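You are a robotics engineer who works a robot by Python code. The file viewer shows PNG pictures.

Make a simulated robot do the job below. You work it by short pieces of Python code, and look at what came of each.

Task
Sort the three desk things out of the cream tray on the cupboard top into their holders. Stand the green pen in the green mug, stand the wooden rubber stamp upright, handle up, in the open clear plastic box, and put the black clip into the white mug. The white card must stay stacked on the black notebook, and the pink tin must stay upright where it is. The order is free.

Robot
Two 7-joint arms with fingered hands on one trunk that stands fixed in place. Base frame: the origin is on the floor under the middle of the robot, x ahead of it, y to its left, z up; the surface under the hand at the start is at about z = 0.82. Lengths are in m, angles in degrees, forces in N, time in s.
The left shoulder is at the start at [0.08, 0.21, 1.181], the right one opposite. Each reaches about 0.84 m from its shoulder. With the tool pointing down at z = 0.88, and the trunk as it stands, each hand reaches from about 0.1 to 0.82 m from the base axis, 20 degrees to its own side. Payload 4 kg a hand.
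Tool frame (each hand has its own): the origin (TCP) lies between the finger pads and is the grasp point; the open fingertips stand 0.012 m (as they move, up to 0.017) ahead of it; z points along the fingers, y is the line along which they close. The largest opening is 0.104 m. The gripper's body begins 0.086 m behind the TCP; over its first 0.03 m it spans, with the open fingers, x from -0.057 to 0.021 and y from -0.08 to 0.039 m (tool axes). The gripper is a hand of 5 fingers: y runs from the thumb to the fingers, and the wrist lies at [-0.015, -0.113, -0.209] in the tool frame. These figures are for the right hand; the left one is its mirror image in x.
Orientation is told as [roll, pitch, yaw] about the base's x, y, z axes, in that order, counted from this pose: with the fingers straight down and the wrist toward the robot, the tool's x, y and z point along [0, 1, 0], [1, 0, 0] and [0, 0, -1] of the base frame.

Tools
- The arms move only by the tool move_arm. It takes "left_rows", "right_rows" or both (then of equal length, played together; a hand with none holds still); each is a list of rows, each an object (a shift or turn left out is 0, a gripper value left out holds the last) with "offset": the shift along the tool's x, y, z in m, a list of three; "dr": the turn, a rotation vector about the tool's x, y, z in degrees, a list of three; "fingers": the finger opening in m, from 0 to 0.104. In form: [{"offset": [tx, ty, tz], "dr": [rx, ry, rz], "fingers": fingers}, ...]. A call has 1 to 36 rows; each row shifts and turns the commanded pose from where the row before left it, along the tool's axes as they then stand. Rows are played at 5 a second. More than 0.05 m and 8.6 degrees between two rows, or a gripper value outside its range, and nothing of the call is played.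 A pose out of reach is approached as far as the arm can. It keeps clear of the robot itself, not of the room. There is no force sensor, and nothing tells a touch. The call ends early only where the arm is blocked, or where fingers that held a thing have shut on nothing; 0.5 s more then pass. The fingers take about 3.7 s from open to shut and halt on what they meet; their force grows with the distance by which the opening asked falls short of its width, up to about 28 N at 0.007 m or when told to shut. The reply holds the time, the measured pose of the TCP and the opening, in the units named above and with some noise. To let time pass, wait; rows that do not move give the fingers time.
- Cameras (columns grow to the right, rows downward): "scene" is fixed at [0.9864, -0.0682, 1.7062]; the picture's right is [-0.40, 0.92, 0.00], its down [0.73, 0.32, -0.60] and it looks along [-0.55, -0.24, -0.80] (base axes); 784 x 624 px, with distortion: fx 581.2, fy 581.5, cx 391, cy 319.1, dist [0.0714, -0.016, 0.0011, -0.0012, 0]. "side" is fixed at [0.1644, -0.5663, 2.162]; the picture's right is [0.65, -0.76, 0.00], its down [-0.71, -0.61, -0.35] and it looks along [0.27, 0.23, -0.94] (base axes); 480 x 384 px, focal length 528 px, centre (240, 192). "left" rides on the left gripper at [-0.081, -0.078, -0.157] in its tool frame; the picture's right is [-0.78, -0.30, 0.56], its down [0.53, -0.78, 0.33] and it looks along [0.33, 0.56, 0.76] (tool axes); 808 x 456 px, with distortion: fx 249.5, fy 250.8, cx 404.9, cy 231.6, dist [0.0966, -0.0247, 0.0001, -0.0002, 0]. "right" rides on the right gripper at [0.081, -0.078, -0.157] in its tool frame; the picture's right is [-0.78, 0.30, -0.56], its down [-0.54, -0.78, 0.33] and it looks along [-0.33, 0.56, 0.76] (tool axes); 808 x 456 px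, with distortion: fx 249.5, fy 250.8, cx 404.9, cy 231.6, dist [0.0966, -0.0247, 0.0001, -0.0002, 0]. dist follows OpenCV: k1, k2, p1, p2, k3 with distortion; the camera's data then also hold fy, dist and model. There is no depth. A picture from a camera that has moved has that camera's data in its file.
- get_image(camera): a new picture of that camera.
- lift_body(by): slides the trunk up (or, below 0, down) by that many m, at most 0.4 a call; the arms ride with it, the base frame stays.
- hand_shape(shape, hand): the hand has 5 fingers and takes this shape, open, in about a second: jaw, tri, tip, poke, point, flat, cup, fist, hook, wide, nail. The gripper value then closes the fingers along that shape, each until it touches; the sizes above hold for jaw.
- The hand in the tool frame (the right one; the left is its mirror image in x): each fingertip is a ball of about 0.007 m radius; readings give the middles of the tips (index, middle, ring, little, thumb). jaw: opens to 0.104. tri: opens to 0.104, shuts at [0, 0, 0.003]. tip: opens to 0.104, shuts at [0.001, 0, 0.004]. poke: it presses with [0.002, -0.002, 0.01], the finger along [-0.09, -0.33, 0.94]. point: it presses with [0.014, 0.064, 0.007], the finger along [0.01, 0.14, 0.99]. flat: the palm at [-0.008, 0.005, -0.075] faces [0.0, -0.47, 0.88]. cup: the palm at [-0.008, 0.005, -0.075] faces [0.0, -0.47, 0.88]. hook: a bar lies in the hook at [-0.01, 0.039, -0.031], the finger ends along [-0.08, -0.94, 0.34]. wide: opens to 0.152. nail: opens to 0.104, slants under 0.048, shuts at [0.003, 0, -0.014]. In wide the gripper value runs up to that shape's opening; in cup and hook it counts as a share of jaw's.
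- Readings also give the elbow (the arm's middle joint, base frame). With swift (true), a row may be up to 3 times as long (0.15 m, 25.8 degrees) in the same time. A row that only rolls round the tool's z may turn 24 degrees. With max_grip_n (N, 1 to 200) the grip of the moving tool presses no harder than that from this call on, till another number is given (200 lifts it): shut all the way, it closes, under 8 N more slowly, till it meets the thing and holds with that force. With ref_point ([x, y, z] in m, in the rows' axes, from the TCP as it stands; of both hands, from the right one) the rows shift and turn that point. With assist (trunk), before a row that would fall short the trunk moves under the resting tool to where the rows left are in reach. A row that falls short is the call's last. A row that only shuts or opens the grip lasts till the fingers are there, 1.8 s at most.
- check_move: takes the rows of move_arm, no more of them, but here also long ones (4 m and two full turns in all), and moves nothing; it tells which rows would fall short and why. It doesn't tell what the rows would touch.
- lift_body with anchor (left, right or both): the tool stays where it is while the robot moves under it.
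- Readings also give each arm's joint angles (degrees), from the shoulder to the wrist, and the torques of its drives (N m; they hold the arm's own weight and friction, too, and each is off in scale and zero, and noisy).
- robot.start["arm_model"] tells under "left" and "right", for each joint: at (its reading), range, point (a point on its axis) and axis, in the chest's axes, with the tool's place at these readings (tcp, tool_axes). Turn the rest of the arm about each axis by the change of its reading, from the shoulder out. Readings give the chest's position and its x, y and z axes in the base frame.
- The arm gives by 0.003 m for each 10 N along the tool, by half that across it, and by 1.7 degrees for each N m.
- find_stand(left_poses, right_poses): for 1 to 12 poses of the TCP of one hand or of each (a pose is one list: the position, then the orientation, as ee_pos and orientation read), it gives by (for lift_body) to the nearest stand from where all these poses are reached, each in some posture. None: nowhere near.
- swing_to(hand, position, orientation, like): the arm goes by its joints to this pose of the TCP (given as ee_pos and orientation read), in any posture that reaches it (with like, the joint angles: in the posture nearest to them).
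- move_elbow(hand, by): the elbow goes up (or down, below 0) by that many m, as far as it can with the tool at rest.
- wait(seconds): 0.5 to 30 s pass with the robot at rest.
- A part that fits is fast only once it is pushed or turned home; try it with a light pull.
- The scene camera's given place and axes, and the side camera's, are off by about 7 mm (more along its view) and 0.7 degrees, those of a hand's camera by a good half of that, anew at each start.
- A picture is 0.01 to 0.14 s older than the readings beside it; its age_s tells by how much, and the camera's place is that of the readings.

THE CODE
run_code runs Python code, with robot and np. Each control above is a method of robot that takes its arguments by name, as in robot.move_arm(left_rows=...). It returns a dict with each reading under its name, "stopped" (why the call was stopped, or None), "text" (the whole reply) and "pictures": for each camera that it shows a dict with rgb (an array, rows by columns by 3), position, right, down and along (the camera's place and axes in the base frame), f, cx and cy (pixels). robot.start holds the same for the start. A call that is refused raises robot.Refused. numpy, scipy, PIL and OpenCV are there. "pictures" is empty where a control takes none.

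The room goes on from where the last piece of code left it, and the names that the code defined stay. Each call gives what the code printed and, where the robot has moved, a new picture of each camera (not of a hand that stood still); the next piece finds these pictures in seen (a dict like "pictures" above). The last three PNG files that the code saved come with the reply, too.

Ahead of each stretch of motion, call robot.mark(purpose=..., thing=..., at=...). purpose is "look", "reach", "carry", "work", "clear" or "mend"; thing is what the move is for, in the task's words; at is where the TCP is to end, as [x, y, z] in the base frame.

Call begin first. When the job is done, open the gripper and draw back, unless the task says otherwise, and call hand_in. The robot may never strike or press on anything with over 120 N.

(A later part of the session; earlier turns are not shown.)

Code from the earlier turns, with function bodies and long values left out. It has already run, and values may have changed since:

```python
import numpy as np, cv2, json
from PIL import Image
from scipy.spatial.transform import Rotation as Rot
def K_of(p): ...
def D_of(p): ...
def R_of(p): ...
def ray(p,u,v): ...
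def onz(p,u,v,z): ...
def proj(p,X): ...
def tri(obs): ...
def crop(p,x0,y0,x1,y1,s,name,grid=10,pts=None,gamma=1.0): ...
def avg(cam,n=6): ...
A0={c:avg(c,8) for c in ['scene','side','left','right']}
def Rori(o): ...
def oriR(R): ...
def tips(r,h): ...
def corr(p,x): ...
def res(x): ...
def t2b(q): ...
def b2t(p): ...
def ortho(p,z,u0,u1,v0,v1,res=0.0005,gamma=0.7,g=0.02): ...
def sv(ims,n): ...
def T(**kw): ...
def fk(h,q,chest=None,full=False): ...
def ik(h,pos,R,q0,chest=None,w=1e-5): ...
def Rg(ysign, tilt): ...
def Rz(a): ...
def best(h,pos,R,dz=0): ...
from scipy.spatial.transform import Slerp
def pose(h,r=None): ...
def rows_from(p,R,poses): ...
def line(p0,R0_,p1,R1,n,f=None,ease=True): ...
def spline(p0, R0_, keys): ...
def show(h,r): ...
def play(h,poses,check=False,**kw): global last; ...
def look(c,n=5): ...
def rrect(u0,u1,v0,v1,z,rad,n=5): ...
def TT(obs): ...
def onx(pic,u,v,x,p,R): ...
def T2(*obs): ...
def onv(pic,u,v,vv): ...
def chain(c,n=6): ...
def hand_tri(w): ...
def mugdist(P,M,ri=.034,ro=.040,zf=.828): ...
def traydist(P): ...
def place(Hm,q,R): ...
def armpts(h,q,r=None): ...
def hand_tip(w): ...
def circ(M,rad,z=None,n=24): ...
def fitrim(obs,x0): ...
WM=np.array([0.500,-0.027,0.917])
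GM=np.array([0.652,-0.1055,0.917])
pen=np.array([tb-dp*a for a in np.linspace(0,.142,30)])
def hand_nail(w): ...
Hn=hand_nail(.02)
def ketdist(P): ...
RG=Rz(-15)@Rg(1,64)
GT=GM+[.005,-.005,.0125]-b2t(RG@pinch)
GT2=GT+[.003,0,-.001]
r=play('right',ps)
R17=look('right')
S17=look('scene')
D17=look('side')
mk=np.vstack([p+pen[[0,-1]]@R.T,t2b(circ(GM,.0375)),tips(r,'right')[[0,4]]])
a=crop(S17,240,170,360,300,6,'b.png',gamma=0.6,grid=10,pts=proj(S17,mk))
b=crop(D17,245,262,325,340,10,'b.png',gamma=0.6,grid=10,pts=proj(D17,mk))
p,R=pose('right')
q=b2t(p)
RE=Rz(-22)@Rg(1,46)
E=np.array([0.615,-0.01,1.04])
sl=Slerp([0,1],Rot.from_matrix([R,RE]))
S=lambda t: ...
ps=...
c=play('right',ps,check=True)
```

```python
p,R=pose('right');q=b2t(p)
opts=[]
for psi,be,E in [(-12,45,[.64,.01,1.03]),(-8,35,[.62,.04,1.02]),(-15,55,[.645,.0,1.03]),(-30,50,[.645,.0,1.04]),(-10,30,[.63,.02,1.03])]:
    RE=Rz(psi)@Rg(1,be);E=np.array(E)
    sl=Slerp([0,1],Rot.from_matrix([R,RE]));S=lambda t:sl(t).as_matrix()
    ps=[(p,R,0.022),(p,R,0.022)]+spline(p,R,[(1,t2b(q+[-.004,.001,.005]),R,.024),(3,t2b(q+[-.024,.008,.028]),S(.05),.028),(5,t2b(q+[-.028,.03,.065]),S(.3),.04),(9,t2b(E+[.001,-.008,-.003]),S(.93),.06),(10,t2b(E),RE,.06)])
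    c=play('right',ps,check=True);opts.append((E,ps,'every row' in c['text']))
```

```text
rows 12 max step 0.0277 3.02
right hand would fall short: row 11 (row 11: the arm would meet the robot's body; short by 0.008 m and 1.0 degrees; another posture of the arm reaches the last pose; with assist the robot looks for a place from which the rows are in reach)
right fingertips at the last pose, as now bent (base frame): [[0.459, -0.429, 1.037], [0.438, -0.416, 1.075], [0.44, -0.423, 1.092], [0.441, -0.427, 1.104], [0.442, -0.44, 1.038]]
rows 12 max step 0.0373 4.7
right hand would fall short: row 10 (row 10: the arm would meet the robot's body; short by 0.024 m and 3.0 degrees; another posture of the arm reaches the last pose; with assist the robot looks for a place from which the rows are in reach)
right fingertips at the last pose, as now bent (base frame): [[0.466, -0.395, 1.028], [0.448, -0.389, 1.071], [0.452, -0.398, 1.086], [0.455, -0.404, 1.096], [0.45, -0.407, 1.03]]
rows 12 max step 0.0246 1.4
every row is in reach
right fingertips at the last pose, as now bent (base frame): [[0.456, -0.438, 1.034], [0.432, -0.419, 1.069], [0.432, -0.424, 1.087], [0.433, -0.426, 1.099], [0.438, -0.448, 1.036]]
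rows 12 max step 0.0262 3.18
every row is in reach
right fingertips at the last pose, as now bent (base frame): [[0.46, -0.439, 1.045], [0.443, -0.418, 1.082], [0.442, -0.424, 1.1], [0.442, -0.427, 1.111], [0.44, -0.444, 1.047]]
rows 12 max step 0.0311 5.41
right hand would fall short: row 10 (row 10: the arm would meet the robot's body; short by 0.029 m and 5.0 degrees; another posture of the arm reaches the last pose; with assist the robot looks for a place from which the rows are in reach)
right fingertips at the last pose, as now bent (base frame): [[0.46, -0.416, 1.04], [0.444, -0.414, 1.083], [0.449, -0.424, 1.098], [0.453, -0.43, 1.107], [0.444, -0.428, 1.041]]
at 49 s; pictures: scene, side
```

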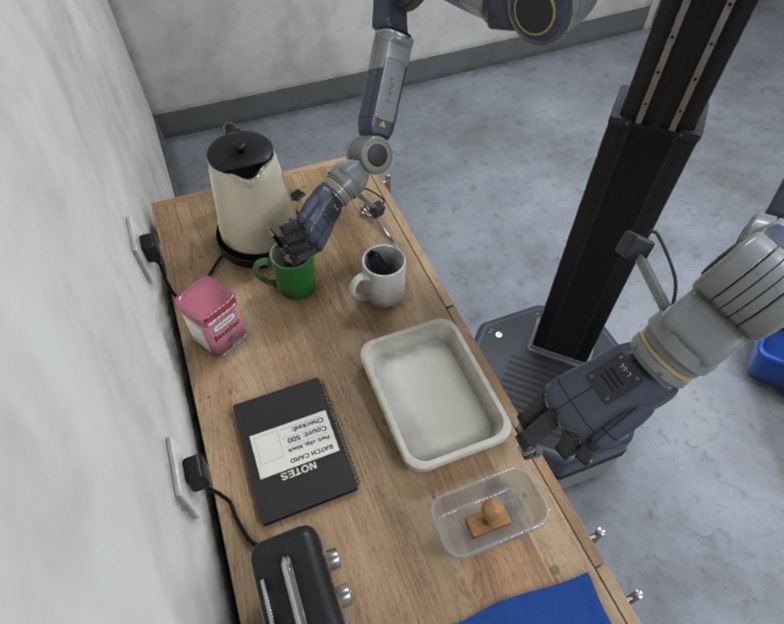

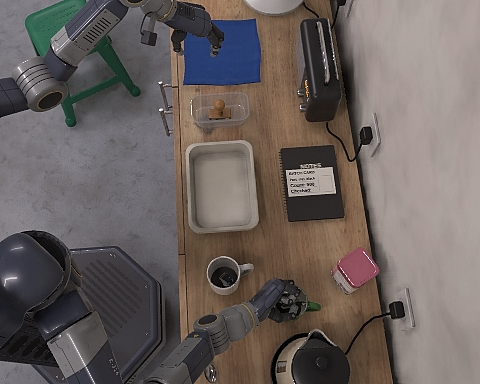

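```python
E,ps,ok=opts[3];assert ok
robot.mark(purpose='clear',thing='green pen',at=t2b(E).tolist())
r=play('right',ps)
S18=look('scene',8);D18=look('side',8);R18=look('right');L18=look('left')
a=crop(A0['scene'],165,190,425,370,3,'a.png',gamma=0.8,grid=20);b=crop(S18,165,190,425,370,3,'a.png',gamma=0.8,grid=20);sv([a,b],'a.png')
d=np.abs(S18['rgb'].astype(int)-A0['scene']['rgb']).max(2);Image.fromarray(np.clip(d*4,0,255).astype(np.uint8)).save('b.png')
a=crop(S18,415,450,565,570,5,'c.png',gamma=0.8,grid=0);b=crop(L18,440,225,570,345,5,'c.png',gamma=0.8,grid=0);sv([a,b],'c.png')
```

```text
rows 12 max step 0.0262 3.18
t 53.1 stop None right uvz [0.6428 0.0012 1.0398] ori [-49.9, 0.2, 15.2] open 0.0602 
 q [78.9, 101.6, -124.5, 117.6, 10.0, -55.3, 51.3] 
 tq [0.33, 9.4, 4.39, 0.01, -0.87, -0.37, 0.23] 
 tips [[0.0001, 0.0376, -0.0048], [-0.0091, -0.0038, -0.0474], [-0.025, -0.007, -0.0562], [-0.036, -0.008, -0.0623], [-0.0008, -0.0376, -0.0058]] chest [0.0026, -0.0011, 1.2906] elbow [ 0.4378 -0.2687  1.3609]
at 53 s; pictures: scene, right, side, a.png, b.png, c.png
```

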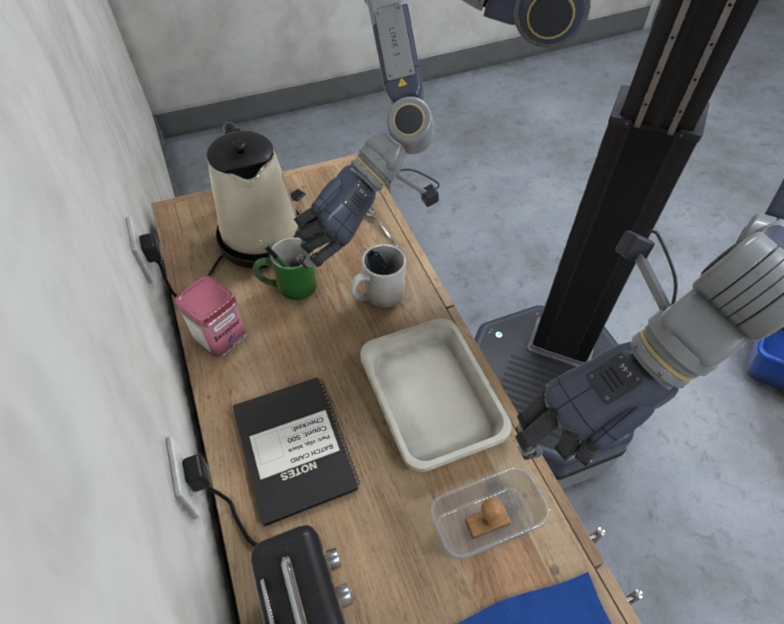

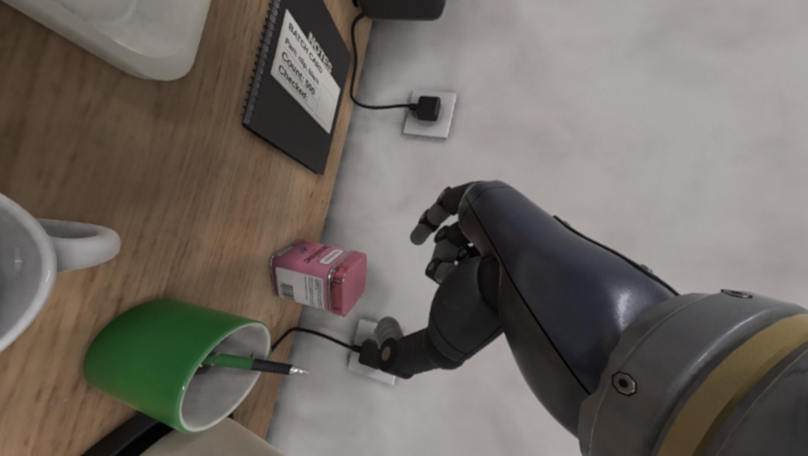

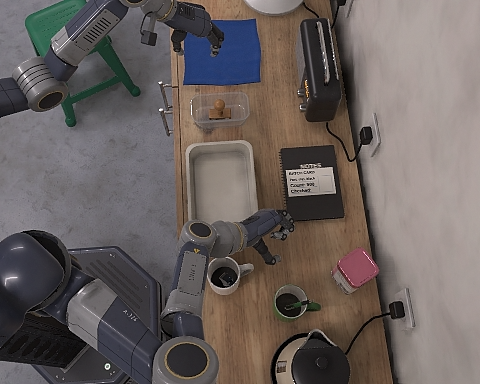

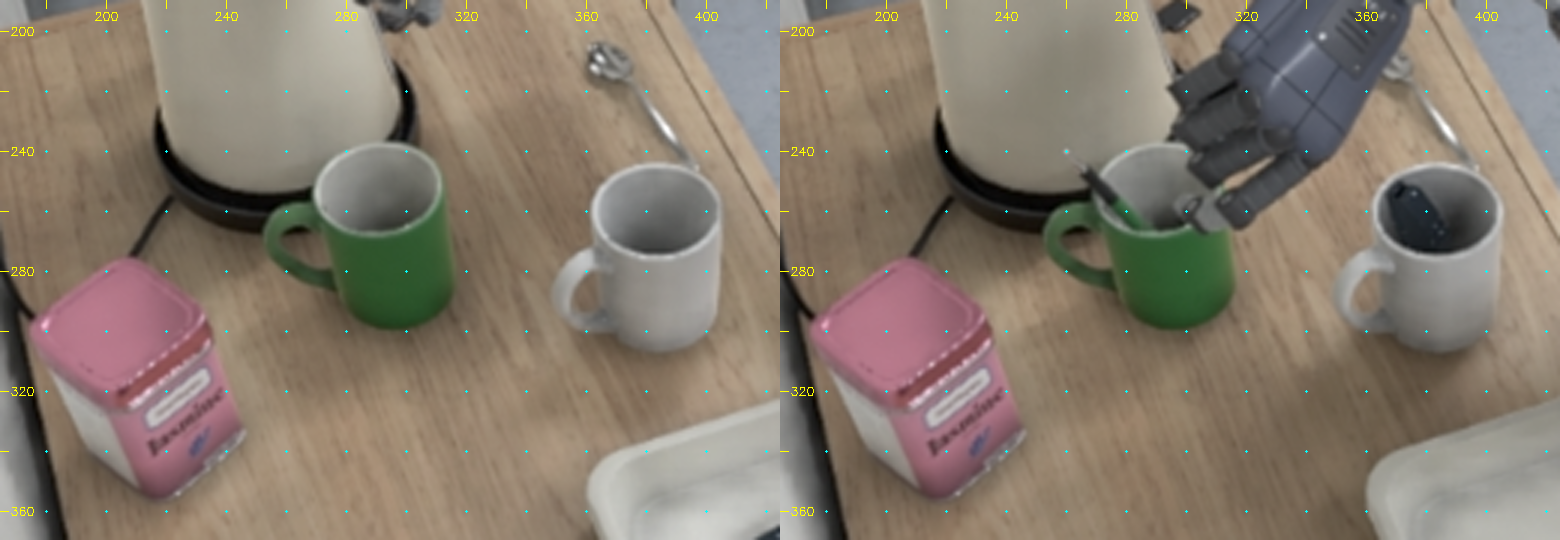

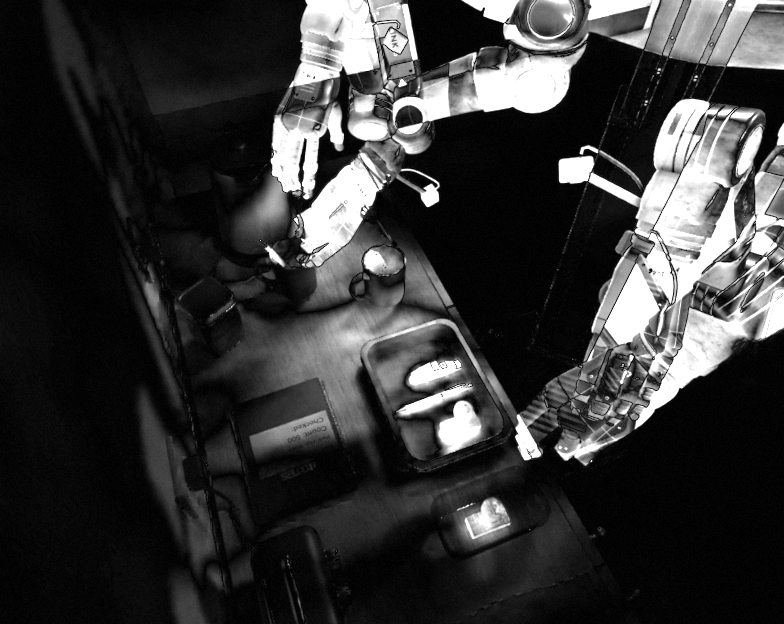

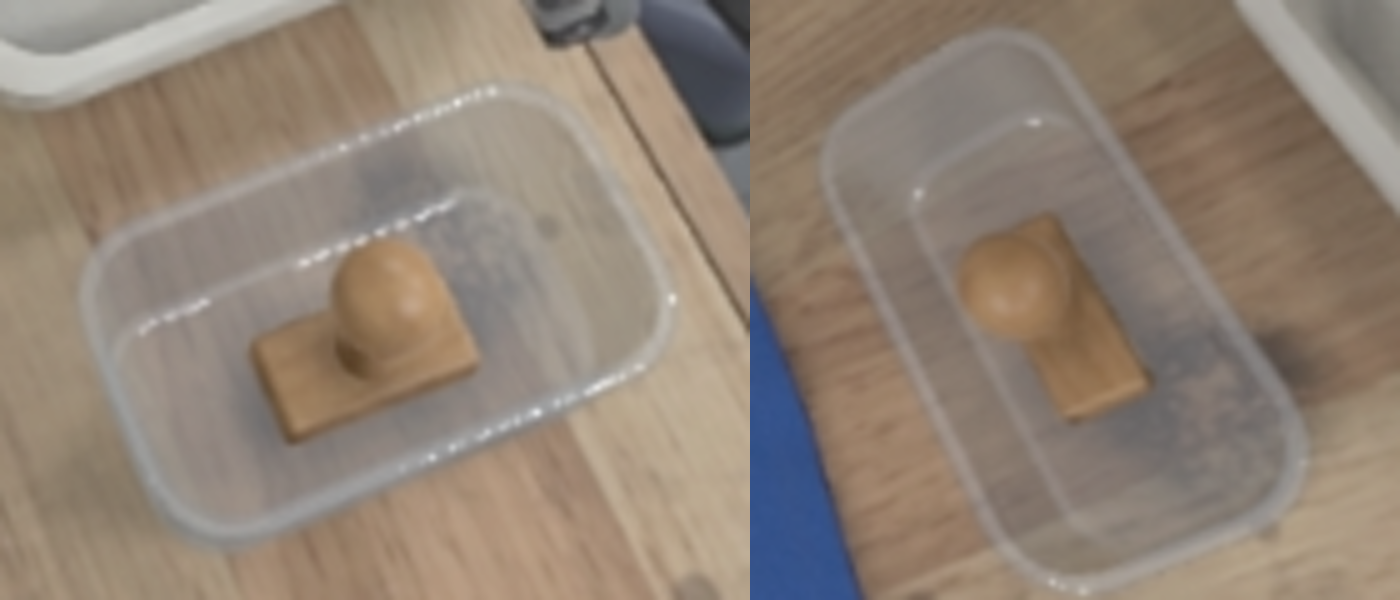

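```python
t1,e1=T2((S18,260,240),(R18,308.5,373));t2,e2=T2((S18,275,255),(R18,253,364.5))
d=(t1-t2)/np.linalg.norm(t1-t2);print(t1,e1,t2,e2,'lean',np.degrees(np.arccos(d[2])),'low end',t1-.142*d)
print('knob',T2((S18,492.5,509),(L18,492,282),(D18,219,104.5)))
p,R=pose('right');PH=place(hand_nail(.06),b2t(p),R);print('hand to pen tip',np.linalg.norm(PH-t1,axis=1).min(),'to mugs',mugdist(PH,WM).min(),mugdist(PH,GM).min())
```

```text
[ 0.6996 -0.114   0.9572] [0.0015, 0.0015] [ 0.6805 -0.113   0.9111] [0.0006, 0.0006] lean 22.50781431255756 low end [ 0.6453 -0.1111  0.826 ]
knob (array([0.5176, 0.4428, 0.8834]), [0.0005, 0.0009, 0.0006])
hand to pen tip 0.15493924587625368 to mugs 0.1478281125188482 0.14047178971715654
at 53 s; pictures: none, as the robot has not moved
```

Request:
hand_in()

```text
Handed in.
```

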